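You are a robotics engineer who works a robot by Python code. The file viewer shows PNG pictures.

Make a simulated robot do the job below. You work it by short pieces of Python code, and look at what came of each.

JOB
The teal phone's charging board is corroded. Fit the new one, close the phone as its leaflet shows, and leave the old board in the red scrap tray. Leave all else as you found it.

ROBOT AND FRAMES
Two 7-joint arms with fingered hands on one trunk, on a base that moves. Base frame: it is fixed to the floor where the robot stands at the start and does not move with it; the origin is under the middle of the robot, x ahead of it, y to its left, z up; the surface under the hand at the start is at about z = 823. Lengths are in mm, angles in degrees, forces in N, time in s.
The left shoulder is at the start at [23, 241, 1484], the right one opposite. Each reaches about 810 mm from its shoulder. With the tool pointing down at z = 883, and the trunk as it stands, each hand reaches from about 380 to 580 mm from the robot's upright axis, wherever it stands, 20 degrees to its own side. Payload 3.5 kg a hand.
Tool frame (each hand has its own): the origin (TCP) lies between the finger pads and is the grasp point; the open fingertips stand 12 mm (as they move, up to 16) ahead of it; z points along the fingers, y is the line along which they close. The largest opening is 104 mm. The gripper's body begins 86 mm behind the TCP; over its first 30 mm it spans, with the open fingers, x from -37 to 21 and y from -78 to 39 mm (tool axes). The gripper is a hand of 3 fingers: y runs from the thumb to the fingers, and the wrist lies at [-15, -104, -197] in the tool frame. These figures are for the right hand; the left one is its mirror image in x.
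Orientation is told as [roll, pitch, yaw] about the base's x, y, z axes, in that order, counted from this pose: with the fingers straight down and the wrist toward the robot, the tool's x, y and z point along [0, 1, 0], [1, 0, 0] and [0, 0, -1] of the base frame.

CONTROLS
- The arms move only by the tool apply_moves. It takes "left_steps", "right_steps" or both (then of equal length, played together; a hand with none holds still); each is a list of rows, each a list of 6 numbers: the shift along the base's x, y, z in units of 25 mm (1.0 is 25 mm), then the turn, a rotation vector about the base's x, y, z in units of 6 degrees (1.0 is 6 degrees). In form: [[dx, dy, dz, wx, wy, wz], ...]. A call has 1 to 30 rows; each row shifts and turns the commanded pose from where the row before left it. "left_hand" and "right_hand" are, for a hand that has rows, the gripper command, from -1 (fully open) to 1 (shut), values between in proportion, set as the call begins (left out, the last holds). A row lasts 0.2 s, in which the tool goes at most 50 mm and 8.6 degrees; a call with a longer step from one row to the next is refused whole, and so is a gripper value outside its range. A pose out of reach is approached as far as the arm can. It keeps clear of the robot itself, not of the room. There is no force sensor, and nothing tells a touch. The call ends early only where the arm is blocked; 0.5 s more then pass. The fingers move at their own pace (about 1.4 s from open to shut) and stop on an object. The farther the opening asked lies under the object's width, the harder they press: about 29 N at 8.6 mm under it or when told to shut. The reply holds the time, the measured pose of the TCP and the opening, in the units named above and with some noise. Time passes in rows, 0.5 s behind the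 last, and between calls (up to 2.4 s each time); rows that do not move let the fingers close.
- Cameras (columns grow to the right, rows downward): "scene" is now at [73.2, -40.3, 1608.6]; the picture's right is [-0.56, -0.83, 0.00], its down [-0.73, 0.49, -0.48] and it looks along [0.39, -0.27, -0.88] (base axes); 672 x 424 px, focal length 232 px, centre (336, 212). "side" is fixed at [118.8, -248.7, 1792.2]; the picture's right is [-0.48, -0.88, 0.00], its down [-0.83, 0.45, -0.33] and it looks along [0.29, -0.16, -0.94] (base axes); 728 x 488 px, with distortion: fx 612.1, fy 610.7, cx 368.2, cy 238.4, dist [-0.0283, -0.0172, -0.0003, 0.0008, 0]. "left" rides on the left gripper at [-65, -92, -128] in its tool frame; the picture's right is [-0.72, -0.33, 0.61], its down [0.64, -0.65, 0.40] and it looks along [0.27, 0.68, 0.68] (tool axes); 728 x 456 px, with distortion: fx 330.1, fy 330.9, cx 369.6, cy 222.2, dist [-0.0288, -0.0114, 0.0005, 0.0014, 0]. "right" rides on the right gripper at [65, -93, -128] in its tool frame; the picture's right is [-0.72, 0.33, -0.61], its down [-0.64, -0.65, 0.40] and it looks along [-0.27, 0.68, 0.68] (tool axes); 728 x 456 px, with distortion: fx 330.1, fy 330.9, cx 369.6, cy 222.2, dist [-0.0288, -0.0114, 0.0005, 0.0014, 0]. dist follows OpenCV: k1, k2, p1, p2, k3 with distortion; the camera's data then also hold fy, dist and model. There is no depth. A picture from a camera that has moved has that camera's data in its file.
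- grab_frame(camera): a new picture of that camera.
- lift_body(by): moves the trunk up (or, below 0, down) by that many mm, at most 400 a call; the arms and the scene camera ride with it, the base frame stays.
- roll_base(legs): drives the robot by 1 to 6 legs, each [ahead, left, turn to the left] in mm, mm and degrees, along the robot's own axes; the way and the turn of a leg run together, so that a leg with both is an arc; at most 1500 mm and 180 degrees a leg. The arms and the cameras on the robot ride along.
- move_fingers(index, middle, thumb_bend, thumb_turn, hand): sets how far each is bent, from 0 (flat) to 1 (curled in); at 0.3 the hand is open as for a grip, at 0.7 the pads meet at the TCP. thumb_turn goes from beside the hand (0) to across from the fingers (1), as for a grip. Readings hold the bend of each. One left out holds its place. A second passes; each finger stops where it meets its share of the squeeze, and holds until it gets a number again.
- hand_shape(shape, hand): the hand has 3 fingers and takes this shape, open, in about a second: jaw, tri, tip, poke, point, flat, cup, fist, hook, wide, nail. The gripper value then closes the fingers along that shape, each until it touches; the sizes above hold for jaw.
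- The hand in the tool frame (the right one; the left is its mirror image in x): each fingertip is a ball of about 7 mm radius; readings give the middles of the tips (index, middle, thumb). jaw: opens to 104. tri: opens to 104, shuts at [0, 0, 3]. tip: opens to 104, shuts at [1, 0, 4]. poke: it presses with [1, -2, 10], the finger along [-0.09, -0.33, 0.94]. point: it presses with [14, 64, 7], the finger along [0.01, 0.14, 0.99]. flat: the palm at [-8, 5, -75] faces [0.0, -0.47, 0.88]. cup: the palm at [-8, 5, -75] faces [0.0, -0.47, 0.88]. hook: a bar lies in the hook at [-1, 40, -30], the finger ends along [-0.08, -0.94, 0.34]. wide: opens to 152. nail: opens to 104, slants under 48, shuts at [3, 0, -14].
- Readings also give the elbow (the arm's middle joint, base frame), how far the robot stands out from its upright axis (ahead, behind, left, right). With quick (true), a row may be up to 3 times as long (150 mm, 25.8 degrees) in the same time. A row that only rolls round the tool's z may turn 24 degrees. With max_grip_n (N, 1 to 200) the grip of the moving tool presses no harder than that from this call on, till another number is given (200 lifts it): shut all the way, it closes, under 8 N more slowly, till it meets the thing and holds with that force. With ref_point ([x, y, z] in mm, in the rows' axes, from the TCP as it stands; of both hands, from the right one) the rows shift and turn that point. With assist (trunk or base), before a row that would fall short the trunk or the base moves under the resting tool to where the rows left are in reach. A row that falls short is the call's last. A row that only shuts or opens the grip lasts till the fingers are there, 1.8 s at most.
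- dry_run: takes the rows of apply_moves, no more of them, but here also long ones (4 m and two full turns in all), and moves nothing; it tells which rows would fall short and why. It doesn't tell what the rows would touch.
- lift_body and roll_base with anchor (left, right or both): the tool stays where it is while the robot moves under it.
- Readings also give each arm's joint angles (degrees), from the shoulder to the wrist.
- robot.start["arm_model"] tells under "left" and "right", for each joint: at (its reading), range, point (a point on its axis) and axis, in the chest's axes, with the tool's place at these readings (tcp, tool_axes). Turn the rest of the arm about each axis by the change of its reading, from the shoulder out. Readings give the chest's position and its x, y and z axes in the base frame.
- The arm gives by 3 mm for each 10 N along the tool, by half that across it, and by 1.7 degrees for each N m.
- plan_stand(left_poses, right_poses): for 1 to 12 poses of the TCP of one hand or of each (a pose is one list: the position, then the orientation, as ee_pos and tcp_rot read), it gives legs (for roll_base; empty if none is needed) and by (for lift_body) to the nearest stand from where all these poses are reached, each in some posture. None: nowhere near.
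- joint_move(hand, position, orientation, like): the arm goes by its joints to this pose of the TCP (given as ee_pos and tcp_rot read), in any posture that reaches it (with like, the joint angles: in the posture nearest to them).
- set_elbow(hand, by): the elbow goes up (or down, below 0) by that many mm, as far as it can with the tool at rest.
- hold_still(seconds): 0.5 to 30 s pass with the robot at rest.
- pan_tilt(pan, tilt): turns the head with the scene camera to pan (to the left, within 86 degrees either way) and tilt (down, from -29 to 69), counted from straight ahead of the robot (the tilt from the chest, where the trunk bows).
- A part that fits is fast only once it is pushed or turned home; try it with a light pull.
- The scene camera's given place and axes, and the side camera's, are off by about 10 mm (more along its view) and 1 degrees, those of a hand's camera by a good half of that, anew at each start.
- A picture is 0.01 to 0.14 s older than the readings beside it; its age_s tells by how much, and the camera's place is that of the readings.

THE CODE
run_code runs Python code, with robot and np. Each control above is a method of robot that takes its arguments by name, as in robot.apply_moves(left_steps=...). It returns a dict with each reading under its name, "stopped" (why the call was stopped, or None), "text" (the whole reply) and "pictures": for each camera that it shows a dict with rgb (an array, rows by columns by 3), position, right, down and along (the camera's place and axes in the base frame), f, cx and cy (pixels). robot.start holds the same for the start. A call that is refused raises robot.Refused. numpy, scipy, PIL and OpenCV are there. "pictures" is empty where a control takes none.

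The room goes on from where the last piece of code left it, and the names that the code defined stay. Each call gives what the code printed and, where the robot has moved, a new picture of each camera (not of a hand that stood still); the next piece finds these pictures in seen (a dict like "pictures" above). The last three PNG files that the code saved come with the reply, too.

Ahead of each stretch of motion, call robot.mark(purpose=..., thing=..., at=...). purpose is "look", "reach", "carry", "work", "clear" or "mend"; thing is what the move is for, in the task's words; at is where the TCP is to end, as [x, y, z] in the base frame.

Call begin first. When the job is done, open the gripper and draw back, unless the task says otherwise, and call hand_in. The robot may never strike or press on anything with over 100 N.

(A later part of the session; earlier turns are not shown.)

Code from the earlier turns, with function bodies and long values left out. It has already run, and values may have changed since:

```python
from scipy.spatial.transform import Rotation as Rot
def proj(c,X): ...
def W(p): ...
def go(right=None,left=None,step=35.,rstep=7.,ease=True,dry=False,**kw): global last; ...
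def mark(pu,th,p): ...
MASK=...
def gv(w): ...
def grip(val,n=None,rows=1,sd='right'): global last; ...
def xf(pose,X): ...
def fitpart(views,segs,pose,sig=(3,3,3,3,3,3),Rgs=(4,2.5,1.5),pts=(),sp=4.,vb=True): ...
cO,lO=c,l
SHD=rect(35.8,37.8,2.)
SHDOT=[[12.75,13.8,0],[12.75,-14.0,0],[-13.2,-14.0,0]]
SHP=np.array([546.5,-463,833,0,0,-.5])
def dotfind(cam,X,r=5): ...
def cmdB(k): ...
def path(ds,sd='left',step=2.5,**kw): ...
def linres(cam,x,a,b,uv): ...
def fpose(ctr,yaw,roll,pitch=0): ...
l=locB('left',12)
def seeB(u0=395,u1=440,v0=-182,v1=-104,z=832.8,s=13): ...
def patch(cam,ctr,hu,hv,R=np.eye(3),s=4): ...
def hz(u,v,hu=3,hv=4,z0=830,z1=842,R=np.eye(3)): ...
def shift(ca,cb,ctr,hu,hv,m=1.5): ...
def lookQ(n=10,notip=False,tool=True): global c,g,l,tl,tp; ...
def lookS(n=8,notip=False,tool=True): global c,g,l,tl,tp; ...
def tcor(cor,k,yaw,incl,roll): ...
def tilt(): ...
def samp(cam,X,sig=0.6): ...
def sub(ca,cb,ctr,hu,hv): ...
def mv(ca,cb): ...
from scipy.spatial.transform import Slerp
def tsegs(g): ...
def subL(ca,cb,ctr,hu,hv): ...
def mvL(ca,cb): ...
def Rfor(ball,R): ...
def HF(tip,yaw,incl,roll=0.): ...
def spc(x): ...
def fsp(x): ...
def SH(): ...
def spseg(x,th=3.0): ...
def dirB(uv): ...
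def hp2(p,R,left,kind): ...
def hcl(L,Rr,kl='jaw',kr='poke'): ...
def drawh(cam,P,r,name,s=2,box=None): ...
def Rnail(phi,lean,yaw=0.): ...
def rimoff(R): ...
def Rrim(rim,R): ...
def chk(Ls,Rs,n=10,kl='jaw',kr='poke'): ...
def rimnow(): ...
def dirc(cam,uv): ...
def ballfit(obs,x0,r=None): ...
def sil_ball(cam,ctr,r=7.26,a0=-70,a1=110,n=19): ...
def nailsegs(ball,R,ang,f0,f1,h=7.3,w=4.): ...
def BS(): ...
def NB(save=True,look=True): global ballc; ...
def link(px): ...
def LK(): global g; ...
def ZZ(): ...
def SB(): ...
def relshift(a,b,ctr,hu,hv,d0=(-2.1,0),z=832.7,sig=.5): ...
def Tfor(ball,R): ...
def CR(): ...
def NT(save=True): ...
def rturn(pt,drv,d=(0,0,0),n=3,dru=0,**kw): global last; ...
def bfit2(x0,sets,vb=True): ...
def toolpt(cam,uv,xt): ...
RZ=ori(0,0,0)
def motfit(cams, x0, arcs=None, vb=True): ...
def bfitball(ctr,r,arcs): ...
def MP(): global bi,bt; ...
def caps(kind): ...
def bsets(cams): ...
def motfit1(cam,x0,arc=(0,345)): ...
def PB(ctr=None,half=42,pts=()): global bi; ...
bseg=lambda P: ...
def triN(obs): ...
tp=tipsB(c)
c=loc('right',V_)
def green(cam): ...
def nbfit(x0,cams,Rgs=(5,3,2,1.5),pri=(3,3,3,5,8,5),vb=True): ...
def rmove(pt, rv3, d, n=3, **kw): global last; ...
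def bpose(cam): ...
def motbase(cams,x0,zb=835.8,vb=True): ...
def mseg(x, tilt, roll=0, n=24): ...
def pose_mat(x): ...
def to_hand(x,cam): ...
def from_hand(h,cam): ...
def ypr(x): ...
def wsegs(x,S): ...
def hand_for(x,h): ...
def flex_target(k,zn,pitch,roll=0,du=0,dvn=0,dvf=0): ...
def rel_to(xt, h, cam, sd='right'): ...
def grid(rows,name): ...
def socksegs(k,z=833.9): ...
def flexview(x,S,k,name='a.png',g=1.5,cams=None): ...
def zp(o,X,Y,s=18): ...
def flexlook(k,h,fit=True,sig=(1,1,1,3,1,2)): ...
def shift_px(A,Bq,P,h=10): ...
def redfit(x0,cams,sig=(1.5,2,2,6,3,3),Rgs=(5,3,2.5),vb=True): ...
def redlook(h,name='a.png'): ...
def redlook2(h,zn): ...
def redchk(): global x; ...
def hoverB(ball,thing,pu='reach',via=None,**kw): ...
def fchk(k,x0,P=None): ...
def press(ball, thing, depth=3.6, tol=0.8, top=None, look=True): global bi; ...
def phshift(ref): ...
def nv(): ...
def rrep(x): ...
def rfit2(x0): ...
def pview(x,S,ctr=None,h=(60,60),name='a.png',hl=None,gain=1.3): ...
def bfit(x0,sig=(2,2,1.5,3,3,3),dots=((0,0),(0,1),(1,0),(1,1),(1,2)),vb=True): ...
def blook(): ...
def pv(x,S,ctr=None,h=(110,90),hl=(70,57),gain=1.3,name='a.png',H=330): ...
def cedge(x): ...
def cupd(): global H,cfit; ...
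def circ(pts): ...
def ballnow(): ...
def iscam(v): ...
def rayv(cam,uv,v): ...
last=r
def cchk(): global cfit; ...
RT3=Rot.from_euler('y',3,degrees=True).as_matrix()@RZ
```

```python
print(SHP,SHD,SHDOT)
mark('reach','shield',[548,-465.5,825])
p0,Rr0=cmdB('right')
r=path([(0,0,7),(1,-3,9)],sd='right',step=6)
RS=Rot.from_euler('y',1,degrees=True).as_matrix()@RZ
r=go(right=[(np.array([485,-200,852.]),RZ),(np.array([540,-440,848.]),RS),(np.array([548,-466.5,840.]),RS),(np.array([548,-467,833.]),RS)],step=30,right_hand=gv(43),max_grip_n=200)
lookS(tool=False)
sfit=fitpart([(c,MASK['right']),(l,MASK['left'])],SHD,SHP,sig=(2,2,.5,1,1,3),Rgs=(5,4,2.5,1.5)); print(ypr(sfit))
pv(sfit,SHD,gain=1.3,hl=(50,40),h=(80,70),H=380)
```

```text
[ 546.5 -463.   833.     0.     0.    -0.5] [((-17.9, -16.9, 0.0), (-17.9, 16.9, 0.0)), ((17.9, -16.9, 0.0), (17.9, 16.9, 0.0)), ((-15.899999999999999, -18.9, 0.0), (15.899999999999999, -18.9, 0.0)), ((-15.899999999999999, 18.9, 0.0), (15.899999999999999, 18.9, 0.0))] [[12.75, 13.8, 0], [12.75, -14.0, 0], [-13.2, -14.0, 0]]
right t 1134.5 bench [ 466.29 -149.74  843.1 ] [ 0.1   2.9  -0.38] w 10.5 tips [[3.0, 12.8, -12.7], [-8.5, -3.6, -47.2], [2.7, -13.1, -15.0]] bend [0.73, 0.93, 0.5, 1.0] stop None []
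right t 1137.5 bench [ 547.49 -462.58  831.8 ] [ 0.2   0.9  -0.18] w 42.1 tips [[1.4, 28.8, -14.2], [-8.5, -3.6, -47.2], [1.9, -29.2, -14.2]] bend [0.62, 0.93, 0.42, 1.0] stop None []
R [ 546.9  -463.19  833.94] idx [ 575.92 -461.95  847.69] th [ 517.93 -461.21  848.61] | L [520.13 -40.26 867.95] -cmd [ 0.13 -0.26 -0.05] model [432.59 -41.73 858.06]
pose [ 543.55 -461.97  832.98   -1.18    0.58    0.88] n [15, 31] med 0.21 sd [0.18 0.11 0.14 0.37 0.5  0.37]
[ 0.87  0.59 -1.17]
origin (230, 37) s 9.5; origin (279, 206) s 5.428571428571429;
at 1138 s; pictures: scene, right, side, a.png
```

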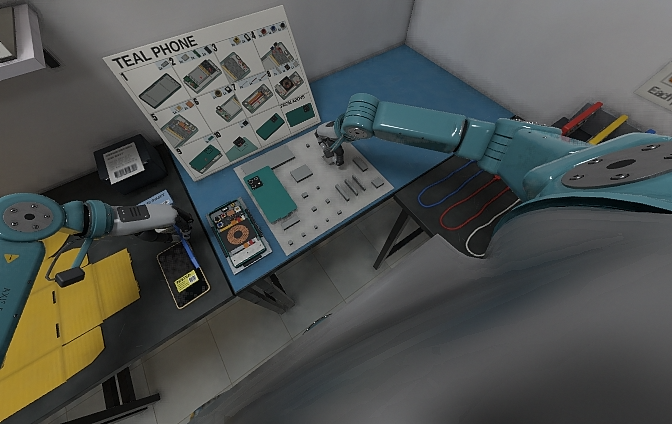

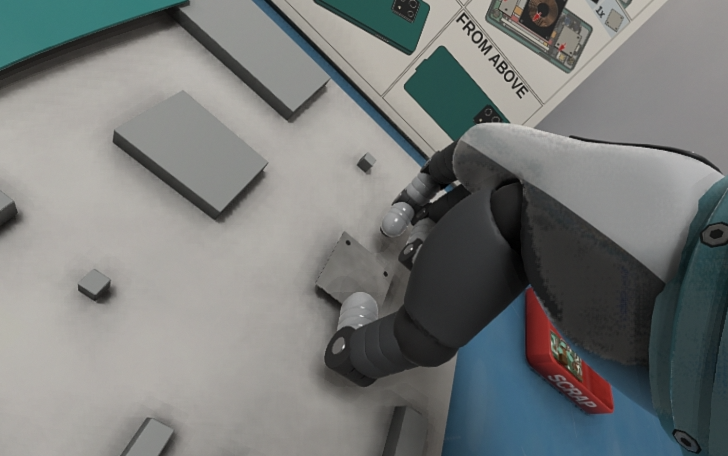

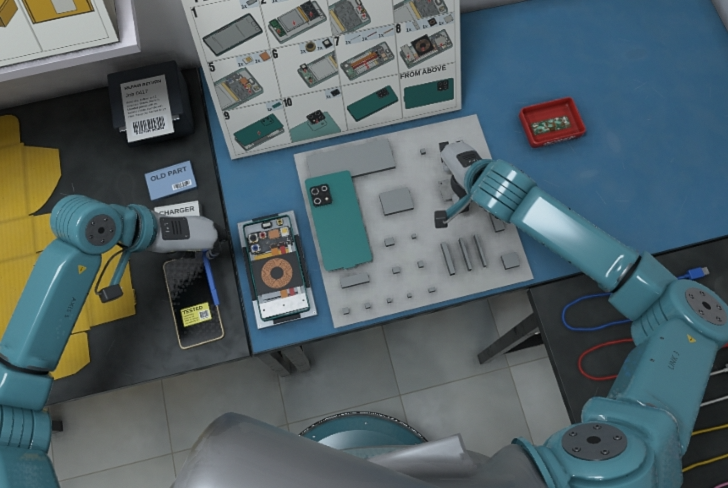

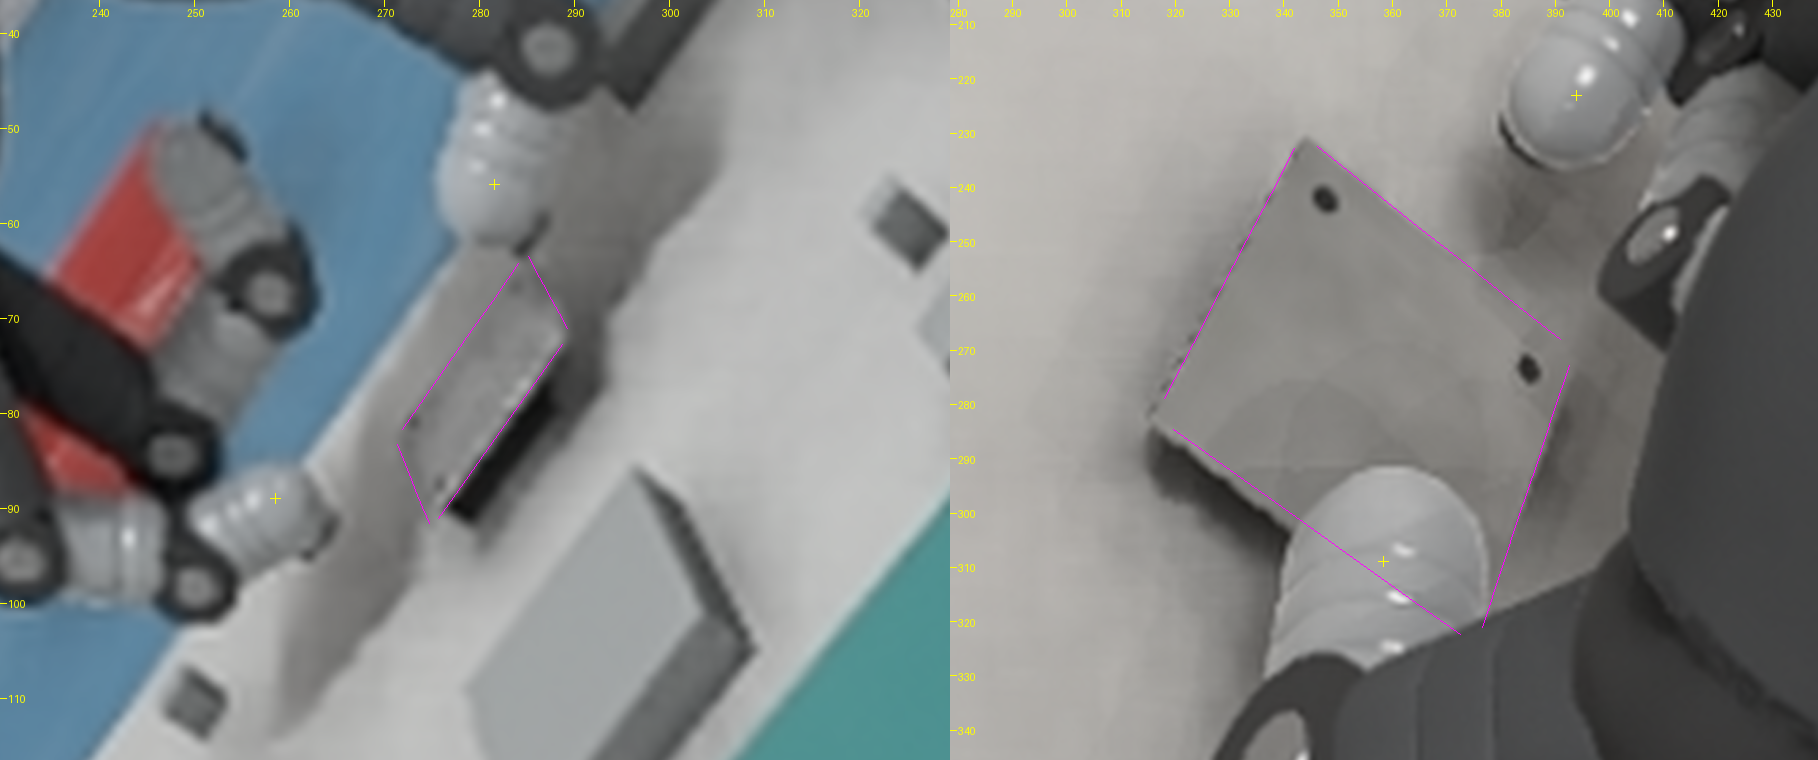

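```python
def sfitf(x0,sig=(2,2,1.5,3,3,3),Rgs=(4,2.5,1.5)):
    x=fitpart([(c,MASK['right']),(l,MASK['left'])],SHD,x0,sig=sig,Rgs=Rgs,vb=False); obs=[]
    for cam,rr in ((c,5),(l,3)):
        for D in SHDOT:
            try: q=dotfind(cam,xf(x,D),rr)
            except Exception as e: q=None
            if q is not None and np.linalg.norm(np.array(q)-proj(cam,W(xf(x,D))))<2.2: obs.append((cam,D,np.array(q)))
    x=fitpart([(c,MASK['right']),(l,MASK['left'])],SHD,x,sig=sig,Rgs=(2,1.5),pts=obs); print(len(obs),'dots',ypr(x),'inhand',to_hand(x,c)[0].round(2)); return x
sfit=sfitf(sfit,sig=(1,1,.3,.5,.5,2))
tgt=np.array([sfit[0]+2.3,sfit[1]-2.3,824.7]); d=tgt-c['tcp']; print(d)
r=path([d*[1,1,.55],d*[0,0,.45]],sd='right',step=3.5)
lookS(tool=False); print(tp[:,2])
dz=824.7-c['tcp'][2]
if abs(dz)>0.35: r=path([(0,0,dz)],sd='right',step=2); lookS(tool=False)
pv(sfit,SHD,gain=1.3,hl=(50,40),h=(80,70),H=380)
```

```text
pose [ 543.5  -462.04  833.     -1.35    0.86    0.23] n [15, 30] med 0.21 sd [0.16 0.1  0.13 0.29 0.37 0.33]
3 dots [ 0.22  0.86 -1.35] inhand [ 1.13 -3.39  1.  ]
[-1.1  -1.15 -9.24]
right t 1138.4 bench [ 545.75 -464.59  823.  ] [ 0.2   0.9  -0.28] w 42.1 tips [[1.4, 28.8, -14.2], [-8.5, -3.6, -47.2], [1.9, -29.2, -14.2]] bend [0.62, 0.93, 0.42, 1.0] stop None []
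R [ 546.   -466.69  823.65] idx [ 574.99 -465.53  837.47] th [ 517.   -464.65  838.24] | L [520.11 -40.38 867.99] -cmd [ 0.11 -0.38 -0.01] model [432.58 -41.85 858.1 ]
[837.47 870.86 838.24]
right t 1138.9 bench [ 545.36 -466.24  824.7 ] [ 0.2   0.9  -0.28] w 42.1 tips [[1.4, 28.8, -14.2], [-8.5, -3.6, -47.2], [1.9, -29.2, -14.2]] bend [0.62, 0.93, 0.42, 1.0] stop None []
R [ 546.74 -466.89  824.61] idx [ 575.73 -465.69  838.44] th [ 517.74 -464.87  839.2 ] | L [520.1  -40.32 868.02] -cmd [ 0.1  -0.32  0.02] model [432.56 -41.78 858.12]
origin (230, 37) s 9.5; origin (284, 196) s 5.428571428571429;
at 1139 s; pictures: scene, right, side, a.png
```

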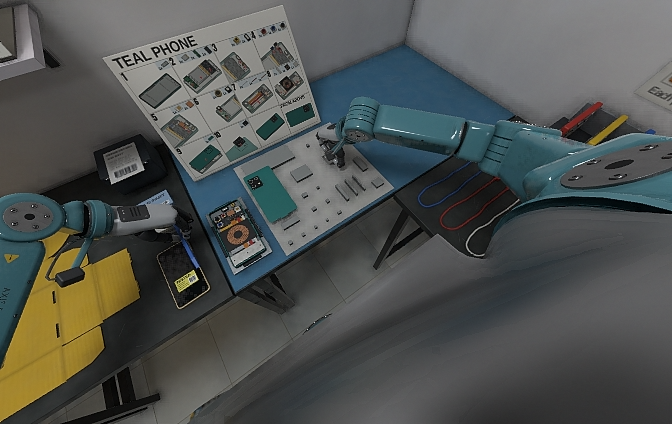

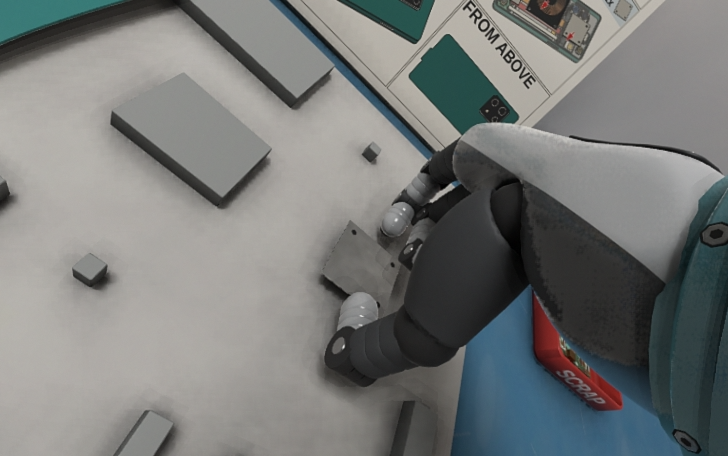

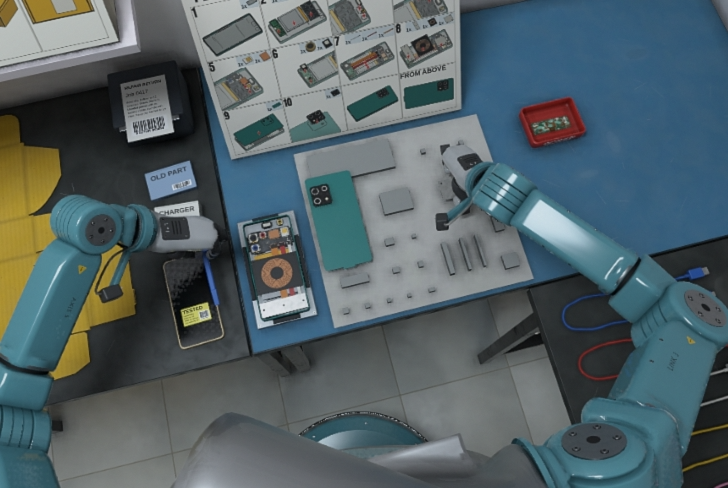

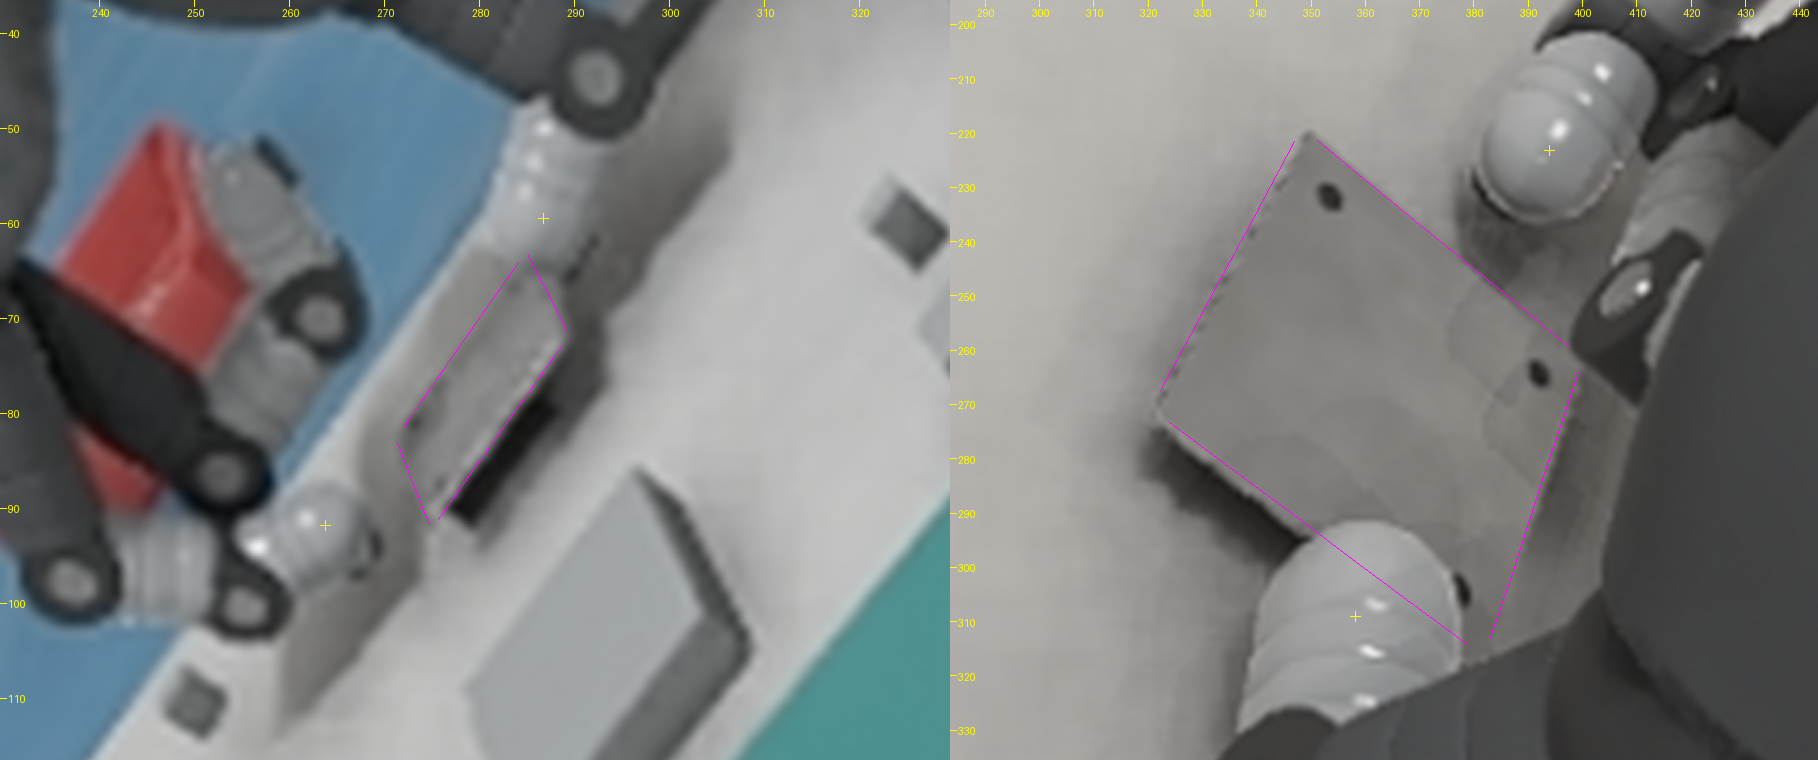

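```python
r=path([(-0.7,2.6,0.2)],sd='right',step=3)
r=grip(gv(20),3,rows=7)
lookS(tool=False); print(tp[:,2])
sfit=sfitf(sfit+[1,0,0,0,0,0]); H=to_hand(sfit,c)
if abs(ypr(sfit)[1])<6 and last['right_width']>24:
    mark('carry','shield',[529,-164,830])
    r=path([(0,0,3),(0,1,6)],sd='right',step=3.5)
    lookS(tool=False); sfit=sfitf(from_hand(H,c)); H=to_hand(sfit,c)
pv(sfit,SHD,gain=1.3,hl=(50,40),h=(80,70),H=380)
```

```text
right t 1139.4 bench [ 546.29 -463.51  823.1 ] [ 0.2   0.9  -0.28] w 42.1 tips [[1.4, 28.8, -14.2], [-8.5, -3.6, -47.2], [1.9, -29.2, -14.2]] bend [0.62, 0.93, 0.42, 1.0] stop None []
right t 1142.0 bench [ 546.27 -463.42  823.6 ] [ 0.2   0.9  -0.28] w 30.9 tips [[1.5, 23.0, -14.1], [-8.3, -4.0, -52.7], [2.6, -22.7, -14.8]] bend [0.7, 0.97, 0.5, 1.0] stop None []
R [ 547.02 -464.23  825.4 ] idx [ 570.22 -462.89  839.18] th [ 524.55 -461.55  840.53] | L [519.99 -40.43 867.82] -cmd [-0.01 -0.43 -0.18] model [432.45 -41.91 857.93]
[839.18 878.13 840.53]
pose [ 544.34 -462.3   832.77   -1.68   -2.38    3.17] n [14, 27] med 0.13 sd [0.16 0.14 0.15 0.38 0.4  0.46]
0 dots [ 3.21 -2.34 -1.74] inhand [ 1.94 -2.79 -7.32]
right t 1142.9 bench [ 546.98 -462.19  832.7 ] [ 0.2   0.7  -0.28] w 30.6 tips [[1.5, 23.0, -14.1], [-8.3, -4.0, -52.7], [2.6, -22.7, -14.8]] bend [0.7, 0.97, 0.5, 1.0] stop None []
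R [ 546.53 -462.89  833.33] idx [ 569.73 -461.58  847.12] th [ 524.05 -460.16  848.44] | L [520.04 -40.45 867.9 ] -cmd [ 0.04 -0.45 -0.1 ] model [432.51 -41.92 857.99]
pose [ 547.98 -460.96  839.92   -8.43   -1.24   -0.21] n [20, 31] med 0.18 sd [0.13 0.09 0.15 0.37 0.3  0.28]
3 dots [-0.12 -1.25 -8.43] inhand [ 1.95  1.35 -6.61]
origin (224, 37) s 9.5; origin (289, 193) s 5.428571428571429;
at 1143 s; pictures: scene, right, side, a.png
```

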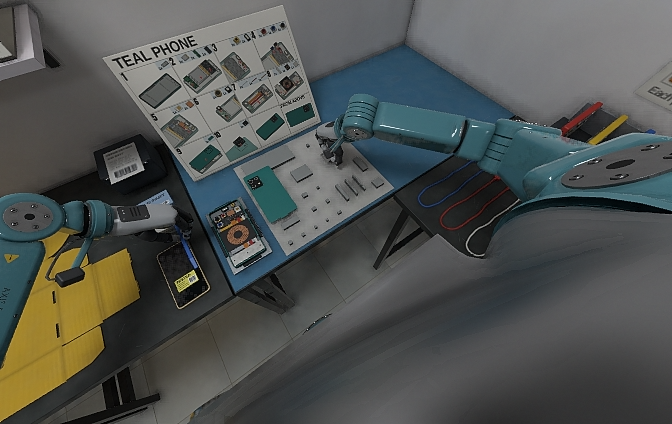

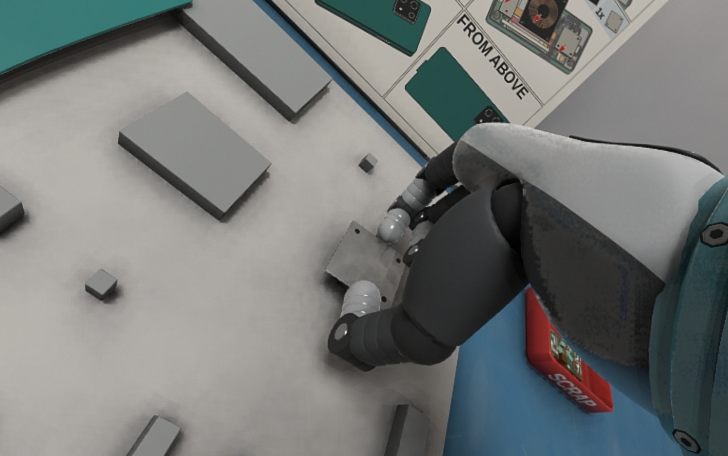

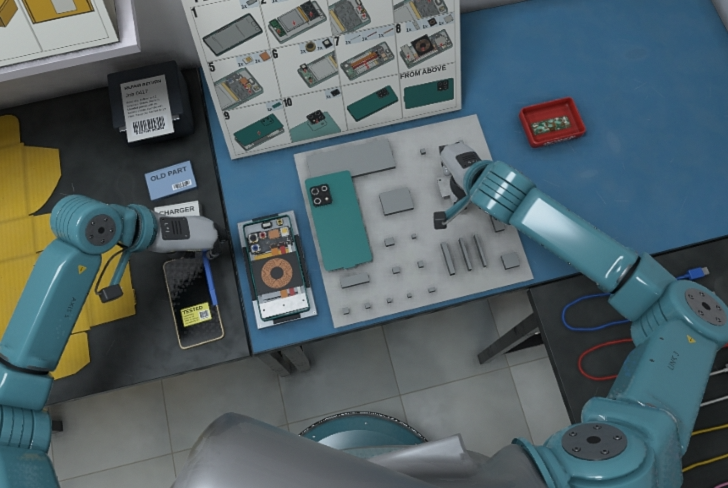

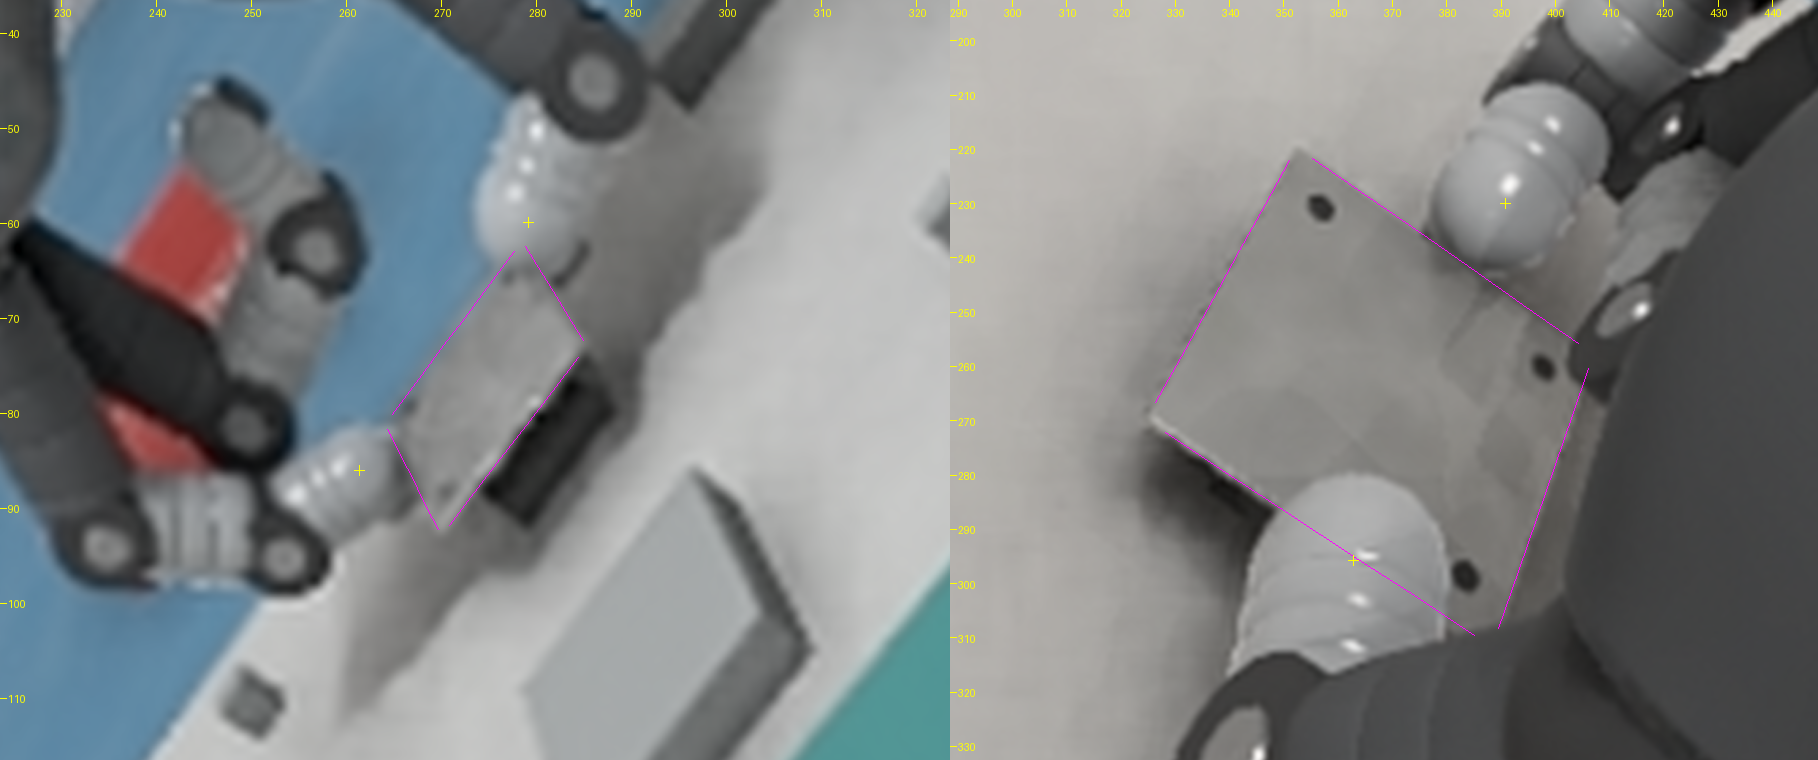

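```python
xt=fpose([527.2,-161.5,843.5],0,0,0)
pT,RTt=rel_to(xt,H,c); p0,Rr0=cmdB('right'); print(pT,hcl(cmdB('left'),(pT-[0,0,6],RTt),'jaw','n57'))
Rm=Slerp([0,1],Rot.from_matrix([Rr0,RTt]))([.15,.9]).as_matrix()
r=go(right=[(p0+[-2,20,9],Rm[0]),(pT+[2,-30,6],Rm[1]),(pT+[0,-4,2],RTt),(pT,RTt)],step=24)
lookS(tool=False); sfit=sfitf(from_hand(H,c),Rgs=(6,4,2.5,1.5)); H=to_hand(sfit,c); print(tp[:,2])
pv(sfit,SHD,gain=1.4,hl=(70,56),h=(80,70),H=380)
```

```text
shift [-20.92 300.44   3.4 ] turn [8.43 1.24 0.21]
[ 525.28 -164.11  837.41] (60, array([502., -67., 957.]), array([ 427., -116.,  984.]))
right t 1146.2 bench [ 524.5  -161.34  836.6 ] [ 8.6   2.   -0.08] w 30.5 tips [[1.5, 23.0, -14.1], [-8.3, -4.0, -52.7], [2.6, -22.7, -14.8]] bend [0.7, 0.97, 0.5, 1.0] stop None []
R [ 524.61 -162.47  837.21] idx [ 548.09 -163.13  850.57] th [ 502.45 -161.98  853.02] | L [520.13 -40.25 868.21] -cmd [ 0.13 -0.25  0.21] model [432.6  -41.69 858.26]
pose [ 525.31 -161.19  845.15   -0.63    0.76   -0.84] n [19, 15] med 0.17 sd [0.13 0.07 0.14 0.34 0.31 0.25]
4 dots [-0.85  0.75 -0.64] inhand [ 2.43  0.42 -7.69]
[850.57 888.24 853.02]
origin (264, 126) s 6.785714285714286; origin (289, 193) s 5.428571428571429;
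at 1146 s; pictures: scene, right, side, a.png
```

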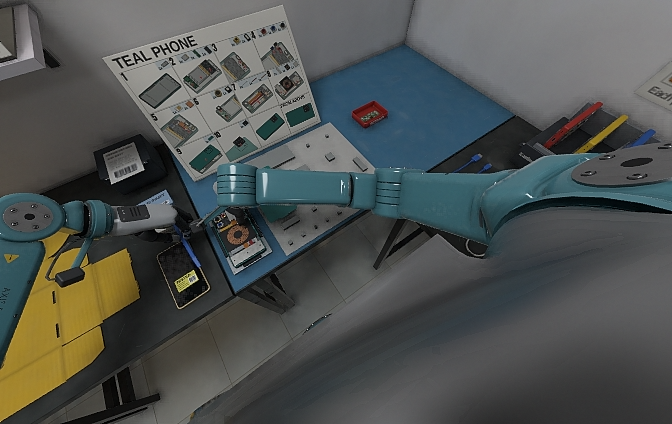

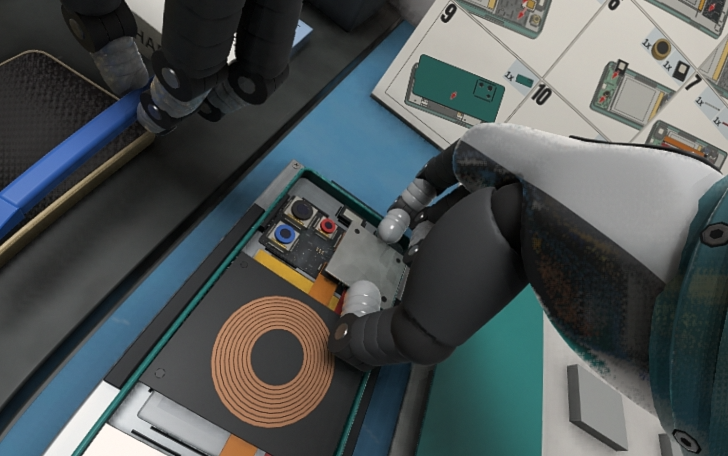

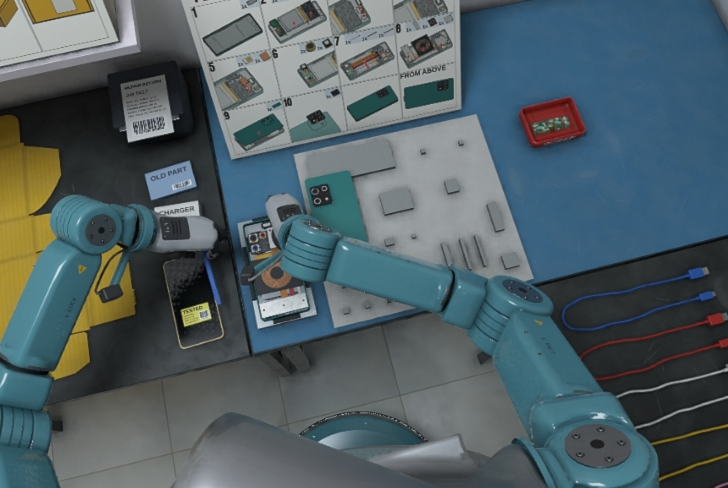

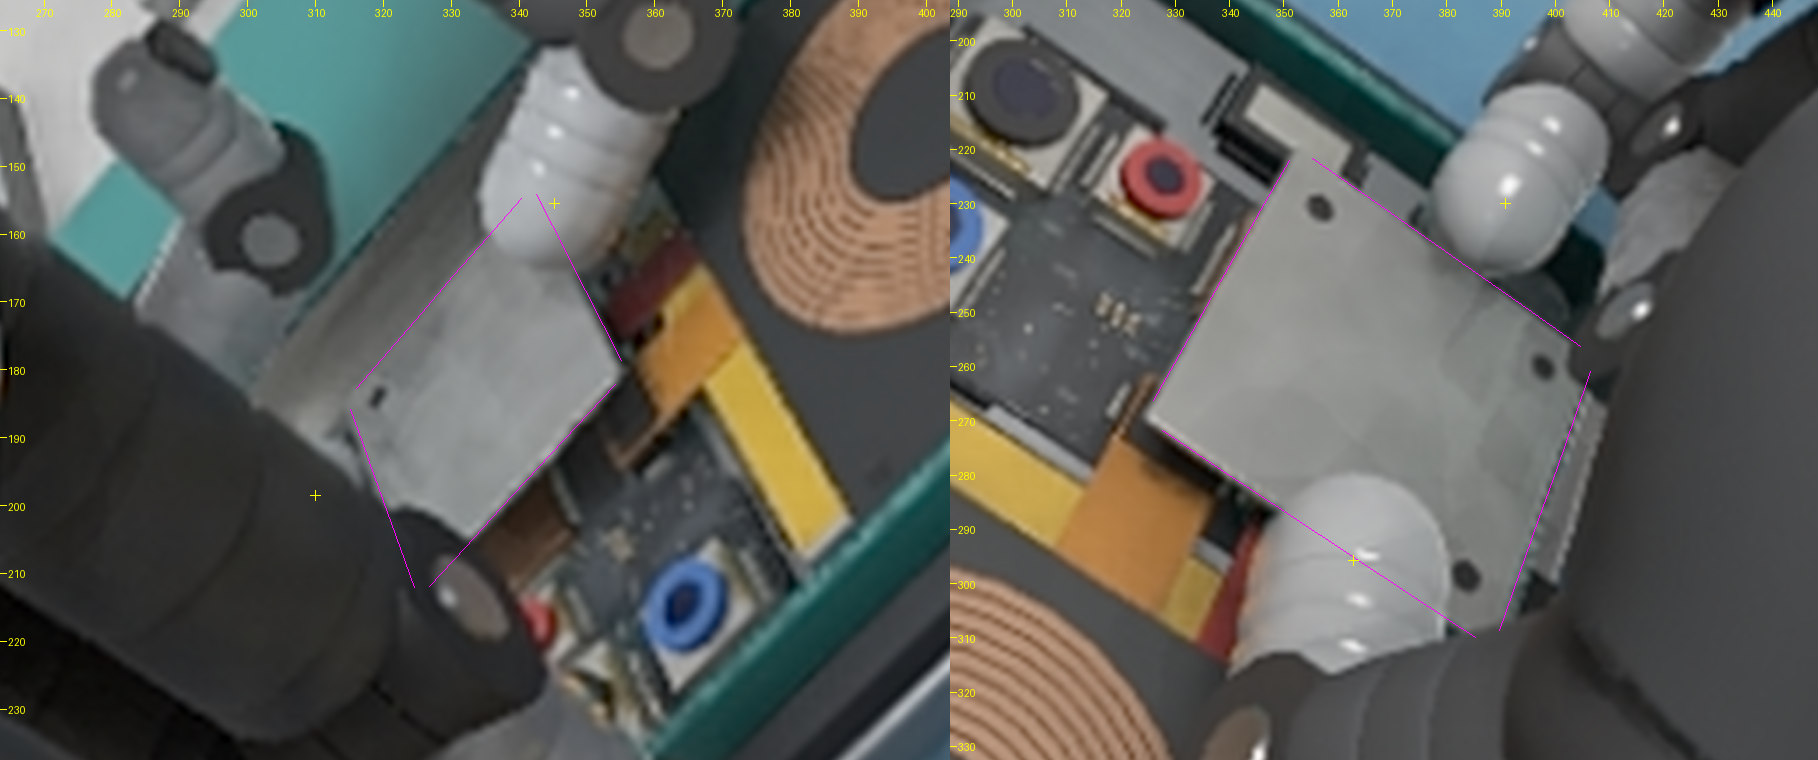

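```python
so=fitpart([(cO,MASK['right']),(lO,MASK['left'])],SHD,[526.8,-161.85,837.9,0,0,0],sig=(2,2,1,1,1,2),Rgs=(3,2,1.5))
xt=fpose([so[0]+.45,-161.5,840.6],0,0,0)
pT,RTt=rel_to(xt,H,c)
r=go(right=[(pT+[0,0,2.5],RTt),(pT,RTt)],step=2)
lookS(tool=False); sfit=sfitf(from_hand(H,c)); H=to_hand(sfit,c); print(tp[:,2],(c['tcp']-cmdB('right')[0]).round(2))
pv(sfit,SHD,gain=1.4,hl=(70,56),h=(80,70),H=380)
```

```text
pose [ 527.15 -161.69  838.     -0.44   -0.28   -0.36] n [33, 34] med 0.11 sd [0.07 0.05 0.08 0.22 0.22 0.22]
shift [ 2.41 -0.23 -4.58] turn [ 0.63 -0.76  0.84]
right t 1147.5 bench [ 526.64 -162.01  832.5 ] [9.3  1.5  0.72] w 30.1 tips [[1.5, 23.0, -14.1], [-8.3, -4.0, -52.7], [0.6, -23.0, -14.7]] bend [0.7, 0.97, 0.5, 1.0] stop None []
R [ 527.88 -163.15  832.51] idx [ 551.27 -163.64  846.04] th [ 505.31 -165.18  847.74] | L [520.06 -40.22 868.07] -cmd [ 0.06 -0.22  0.07] model [432.52 -41.69 858.14]
pose [ 528.35 -162.52  840.78   -2.41    0.23    1.68] n [18, 12] med 0.21 sd [0.13 0.07 0.16 0.38 0.31 0.25]
4 dots [ 1.68  0.27 -2.4 ] inhand [ 1.94  0.24 -8.08]
[846.04 883.3  847.74] [ 0.19  1.19 -0.32]
origin (265, 131) s 6.785714285714286; origin (291, 194) s 5.428571428571429;
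at 1148 s; pictures: scene, right, side, a.png
```

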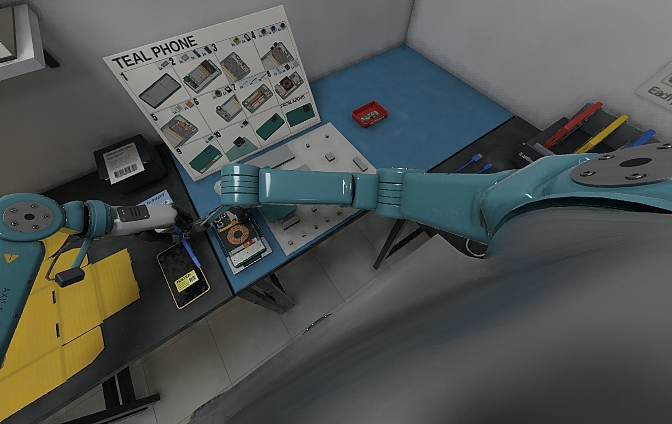

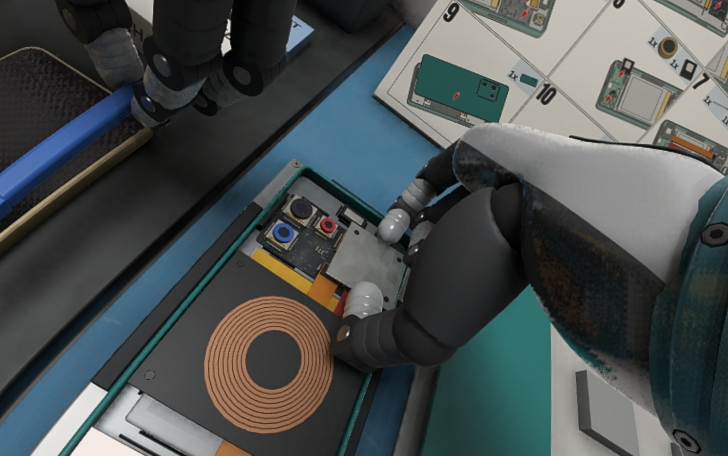

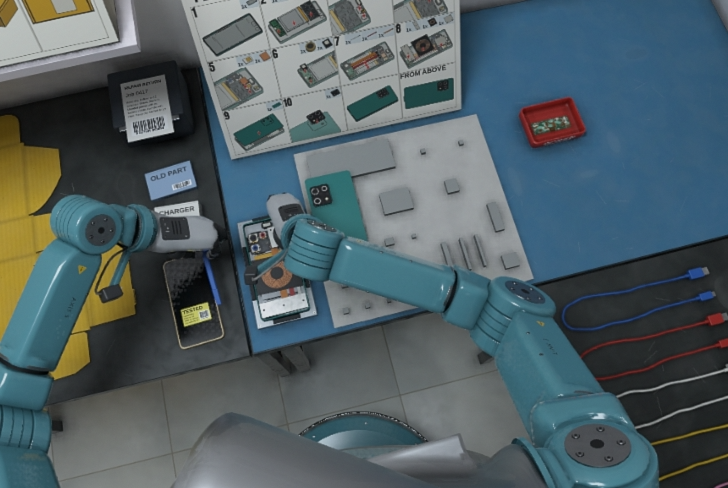

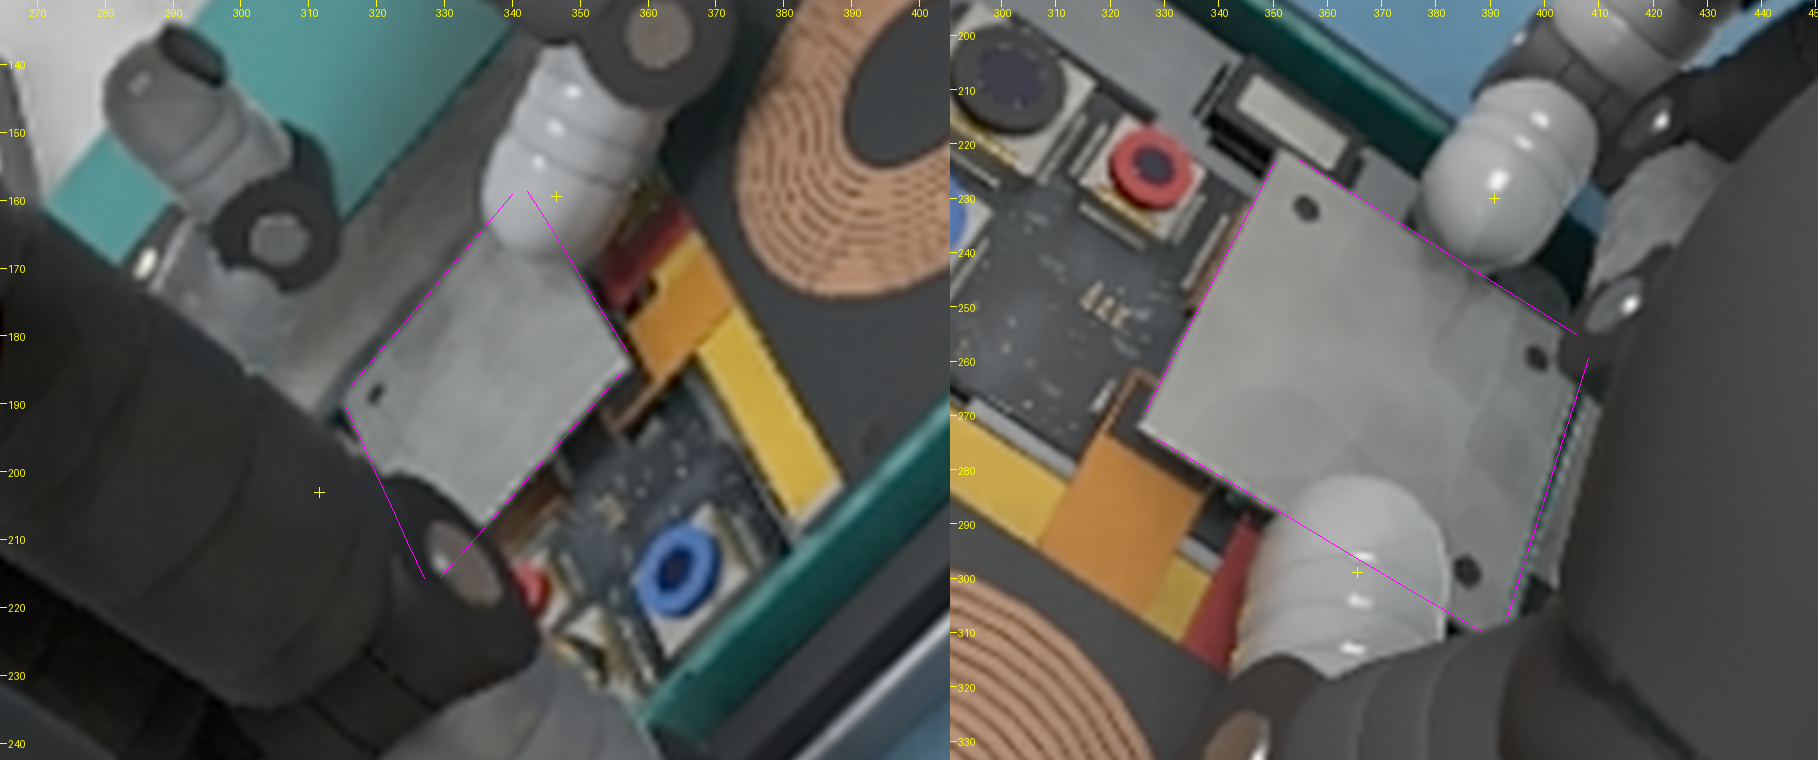

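```python
xt=fpose([527.6,-160.9,839.6],0.2,-1.0,0)
pT,RTt=rel_to(xt,H,c); p0,Rr0=cmdB('right')
r=go(right=[(np.r_[pT[:2],p0[2]+.2],RTt),(pT,RTt)],step=1.2)
lookS(tool=False); sfit=sfitf(from_hand(H,c)); H=to_hand(sfit,c); print(tp[:,2],(c['tcp']-cmdB('right')[0]).round(2))
print(xf(sfit,[(-17.9,-18.9,0),(17.9,-18.9,0),(-17.9,18.9,0),(17.9,18.9,0)]).round(1))
pv(sfit,SHD,gain=1.4,hl=(70,56),h=(80,70),H=380)
```

```text
shift [-0.73  1.84 -1.2 ] turn [ 1.41 -0.24 -1.48]
right t 1149.0 bench [ 526.9  -159.88  829.5 ] [10.7   1.4  -0.38] w 30.0 tips [[1.9, 23.0, -14.1], [-8.3, -4.0, -52.7], [0.6, -23.0, -14.7]] bend [0.7, 0.97, 0.5, 1.0] stop None []
R [ 526.93 -161.43  830.65] idx [ 550.25 -162.34  844.31] th [ 504.27 -163.32  845.74] | L [519.96 -40.43 867.95] -cmd [-0.04 -0.43 -0.05] model [432.43 -41.89 858.02]
pose [ 526.96 -160.87  839.18    0.55    0.01    0.31] n [19, 13] med 0.21 sd [0.14 0.08 0.17 0.38 0.3  0.27]
4 dots [0.31 0.01 0.55] inhand [ 2.11 -0.18 -8.29]
[844.31 881.02 845.74] [-0.03  1.07 -0.99]
[[ 509.2 -179.9  839. ]
 [ 545.  -179.7  839. ]
 [ 509.  -142.1  839.4]
 [ 544.8 -141.9  839.4]]
origin (268, 132) s 6.785714285714286; origin (290, 194) s 5.428571428571429;
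at 1149 s; pictures: scene, side, a.png
```

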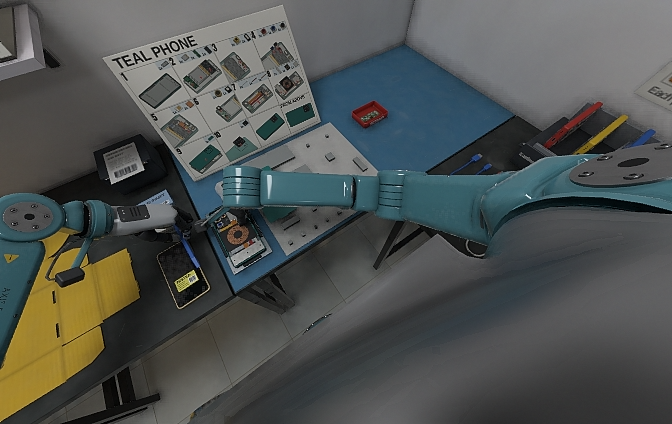

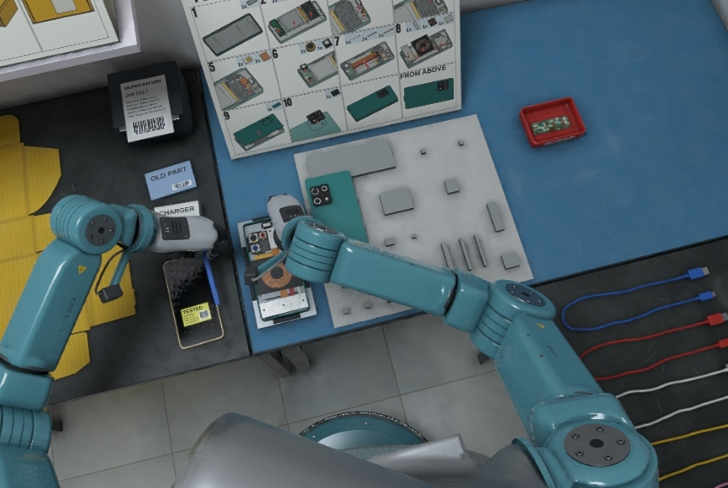

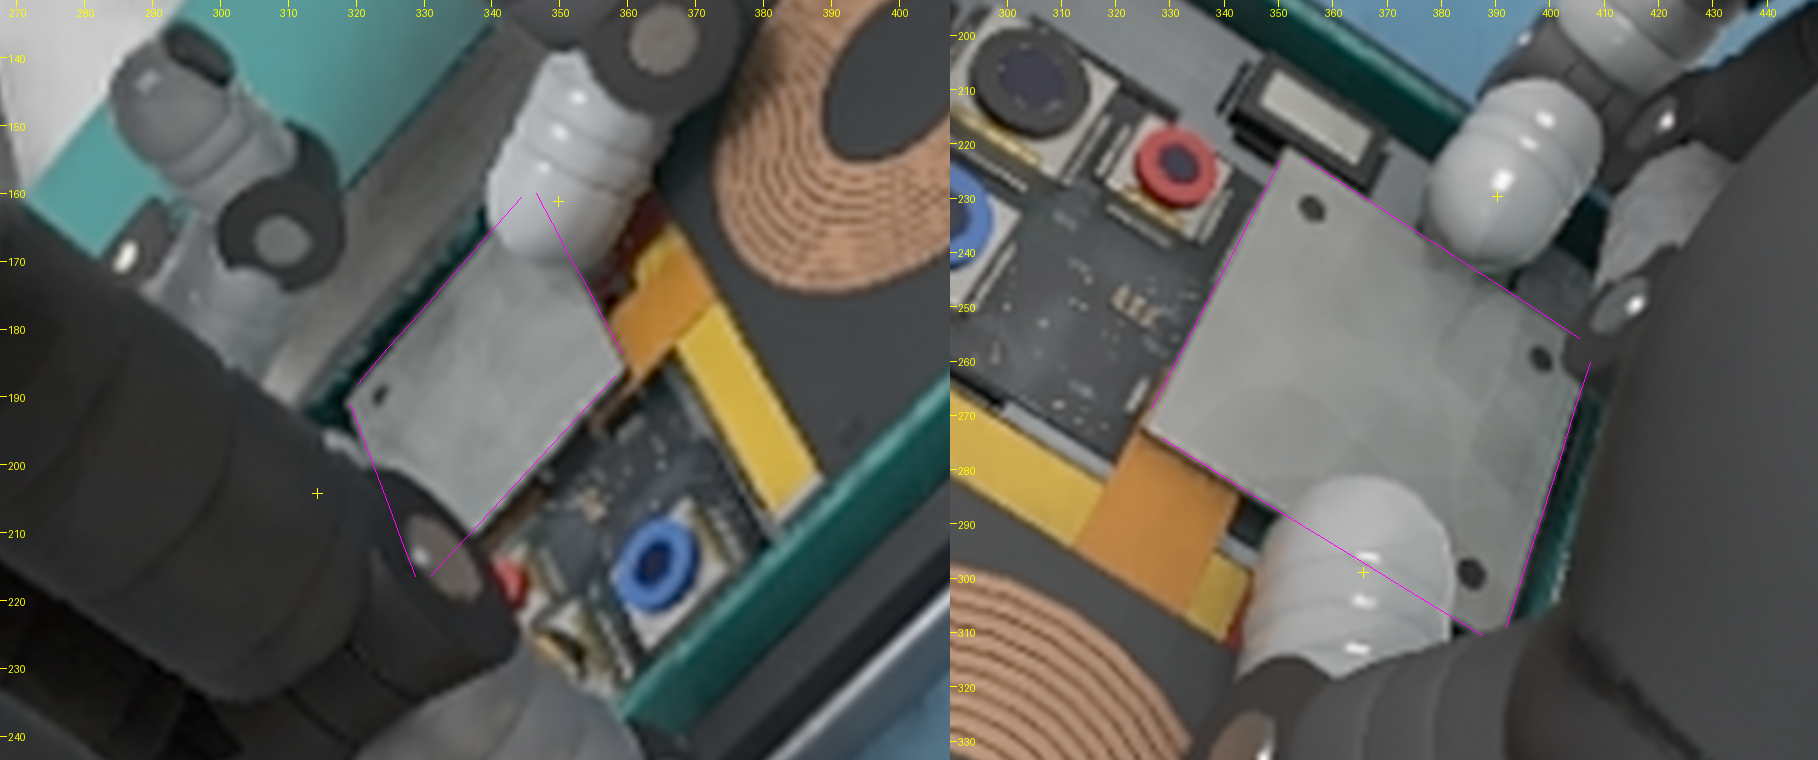

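```python
r=path([(0.5,-0.9,0),(0,0,-0.6)],sd='right',step=1.1)
lookS(tool=False); sfit=sfitf(from_hand(H,c)); H=to_hand(sfit,c); print(tp[:,2],(c['tcp']-cmdB('right')[0]).round(2))
print(xf(sfit,[(-17.9,-18.9,0),(17.9,-18.9,0),(-17.9,18.9,0),(17.9,18.9,0)]).round(1))
pv(sfit,SHD,gain=1.4,hl=(70,56),h=(80,70),H=380)
```

```text
right t 1149.6 bench [ 526.93 -159.97  829.2 ] [10.7   1.3  -0.38] w 30.1 tips [[1.9, 23.0, -14.1], [-8.3, -4.0, -52.7], [0.6, -23.0, -14.7]] bend [0.7, 0.97, 0.5, 1.0] stop None []
R [ 526.87 -161.49  830.39] idx [ 550.17 -162.37  844.09] th [ 504.18 -163.39  845.45] | L [520.12 -40.22 868.28] -cmd [ 0.12 -0.22  0.28] model [432.59 -41.67 858.33]
pose [ 527.17 -161.11  838.52   -0.69   -0.36    0.51] n [17, 14] med 0.21 sd [0.14 0.08 0.16 0.37 0.31 0.27]
3 dots [ 0.52 -0.35 -0.69] inhand [ 1.86  0.12 -7.93]
[844.09 880.78 845.45] [-0.6   1.91 -0.65]
[[ 509.4 -180.2  838.6]
 [ 545.2 -179.8  838.9]
 [ 509.1 -142.4  838.2]
 [ 544.9 -142.   838.4]]
origin (269, 132) s 6.785714285714286; origin (290, 194) s 5.428571428571429;
at 1150 s; pictures: scene, side, a.png
```

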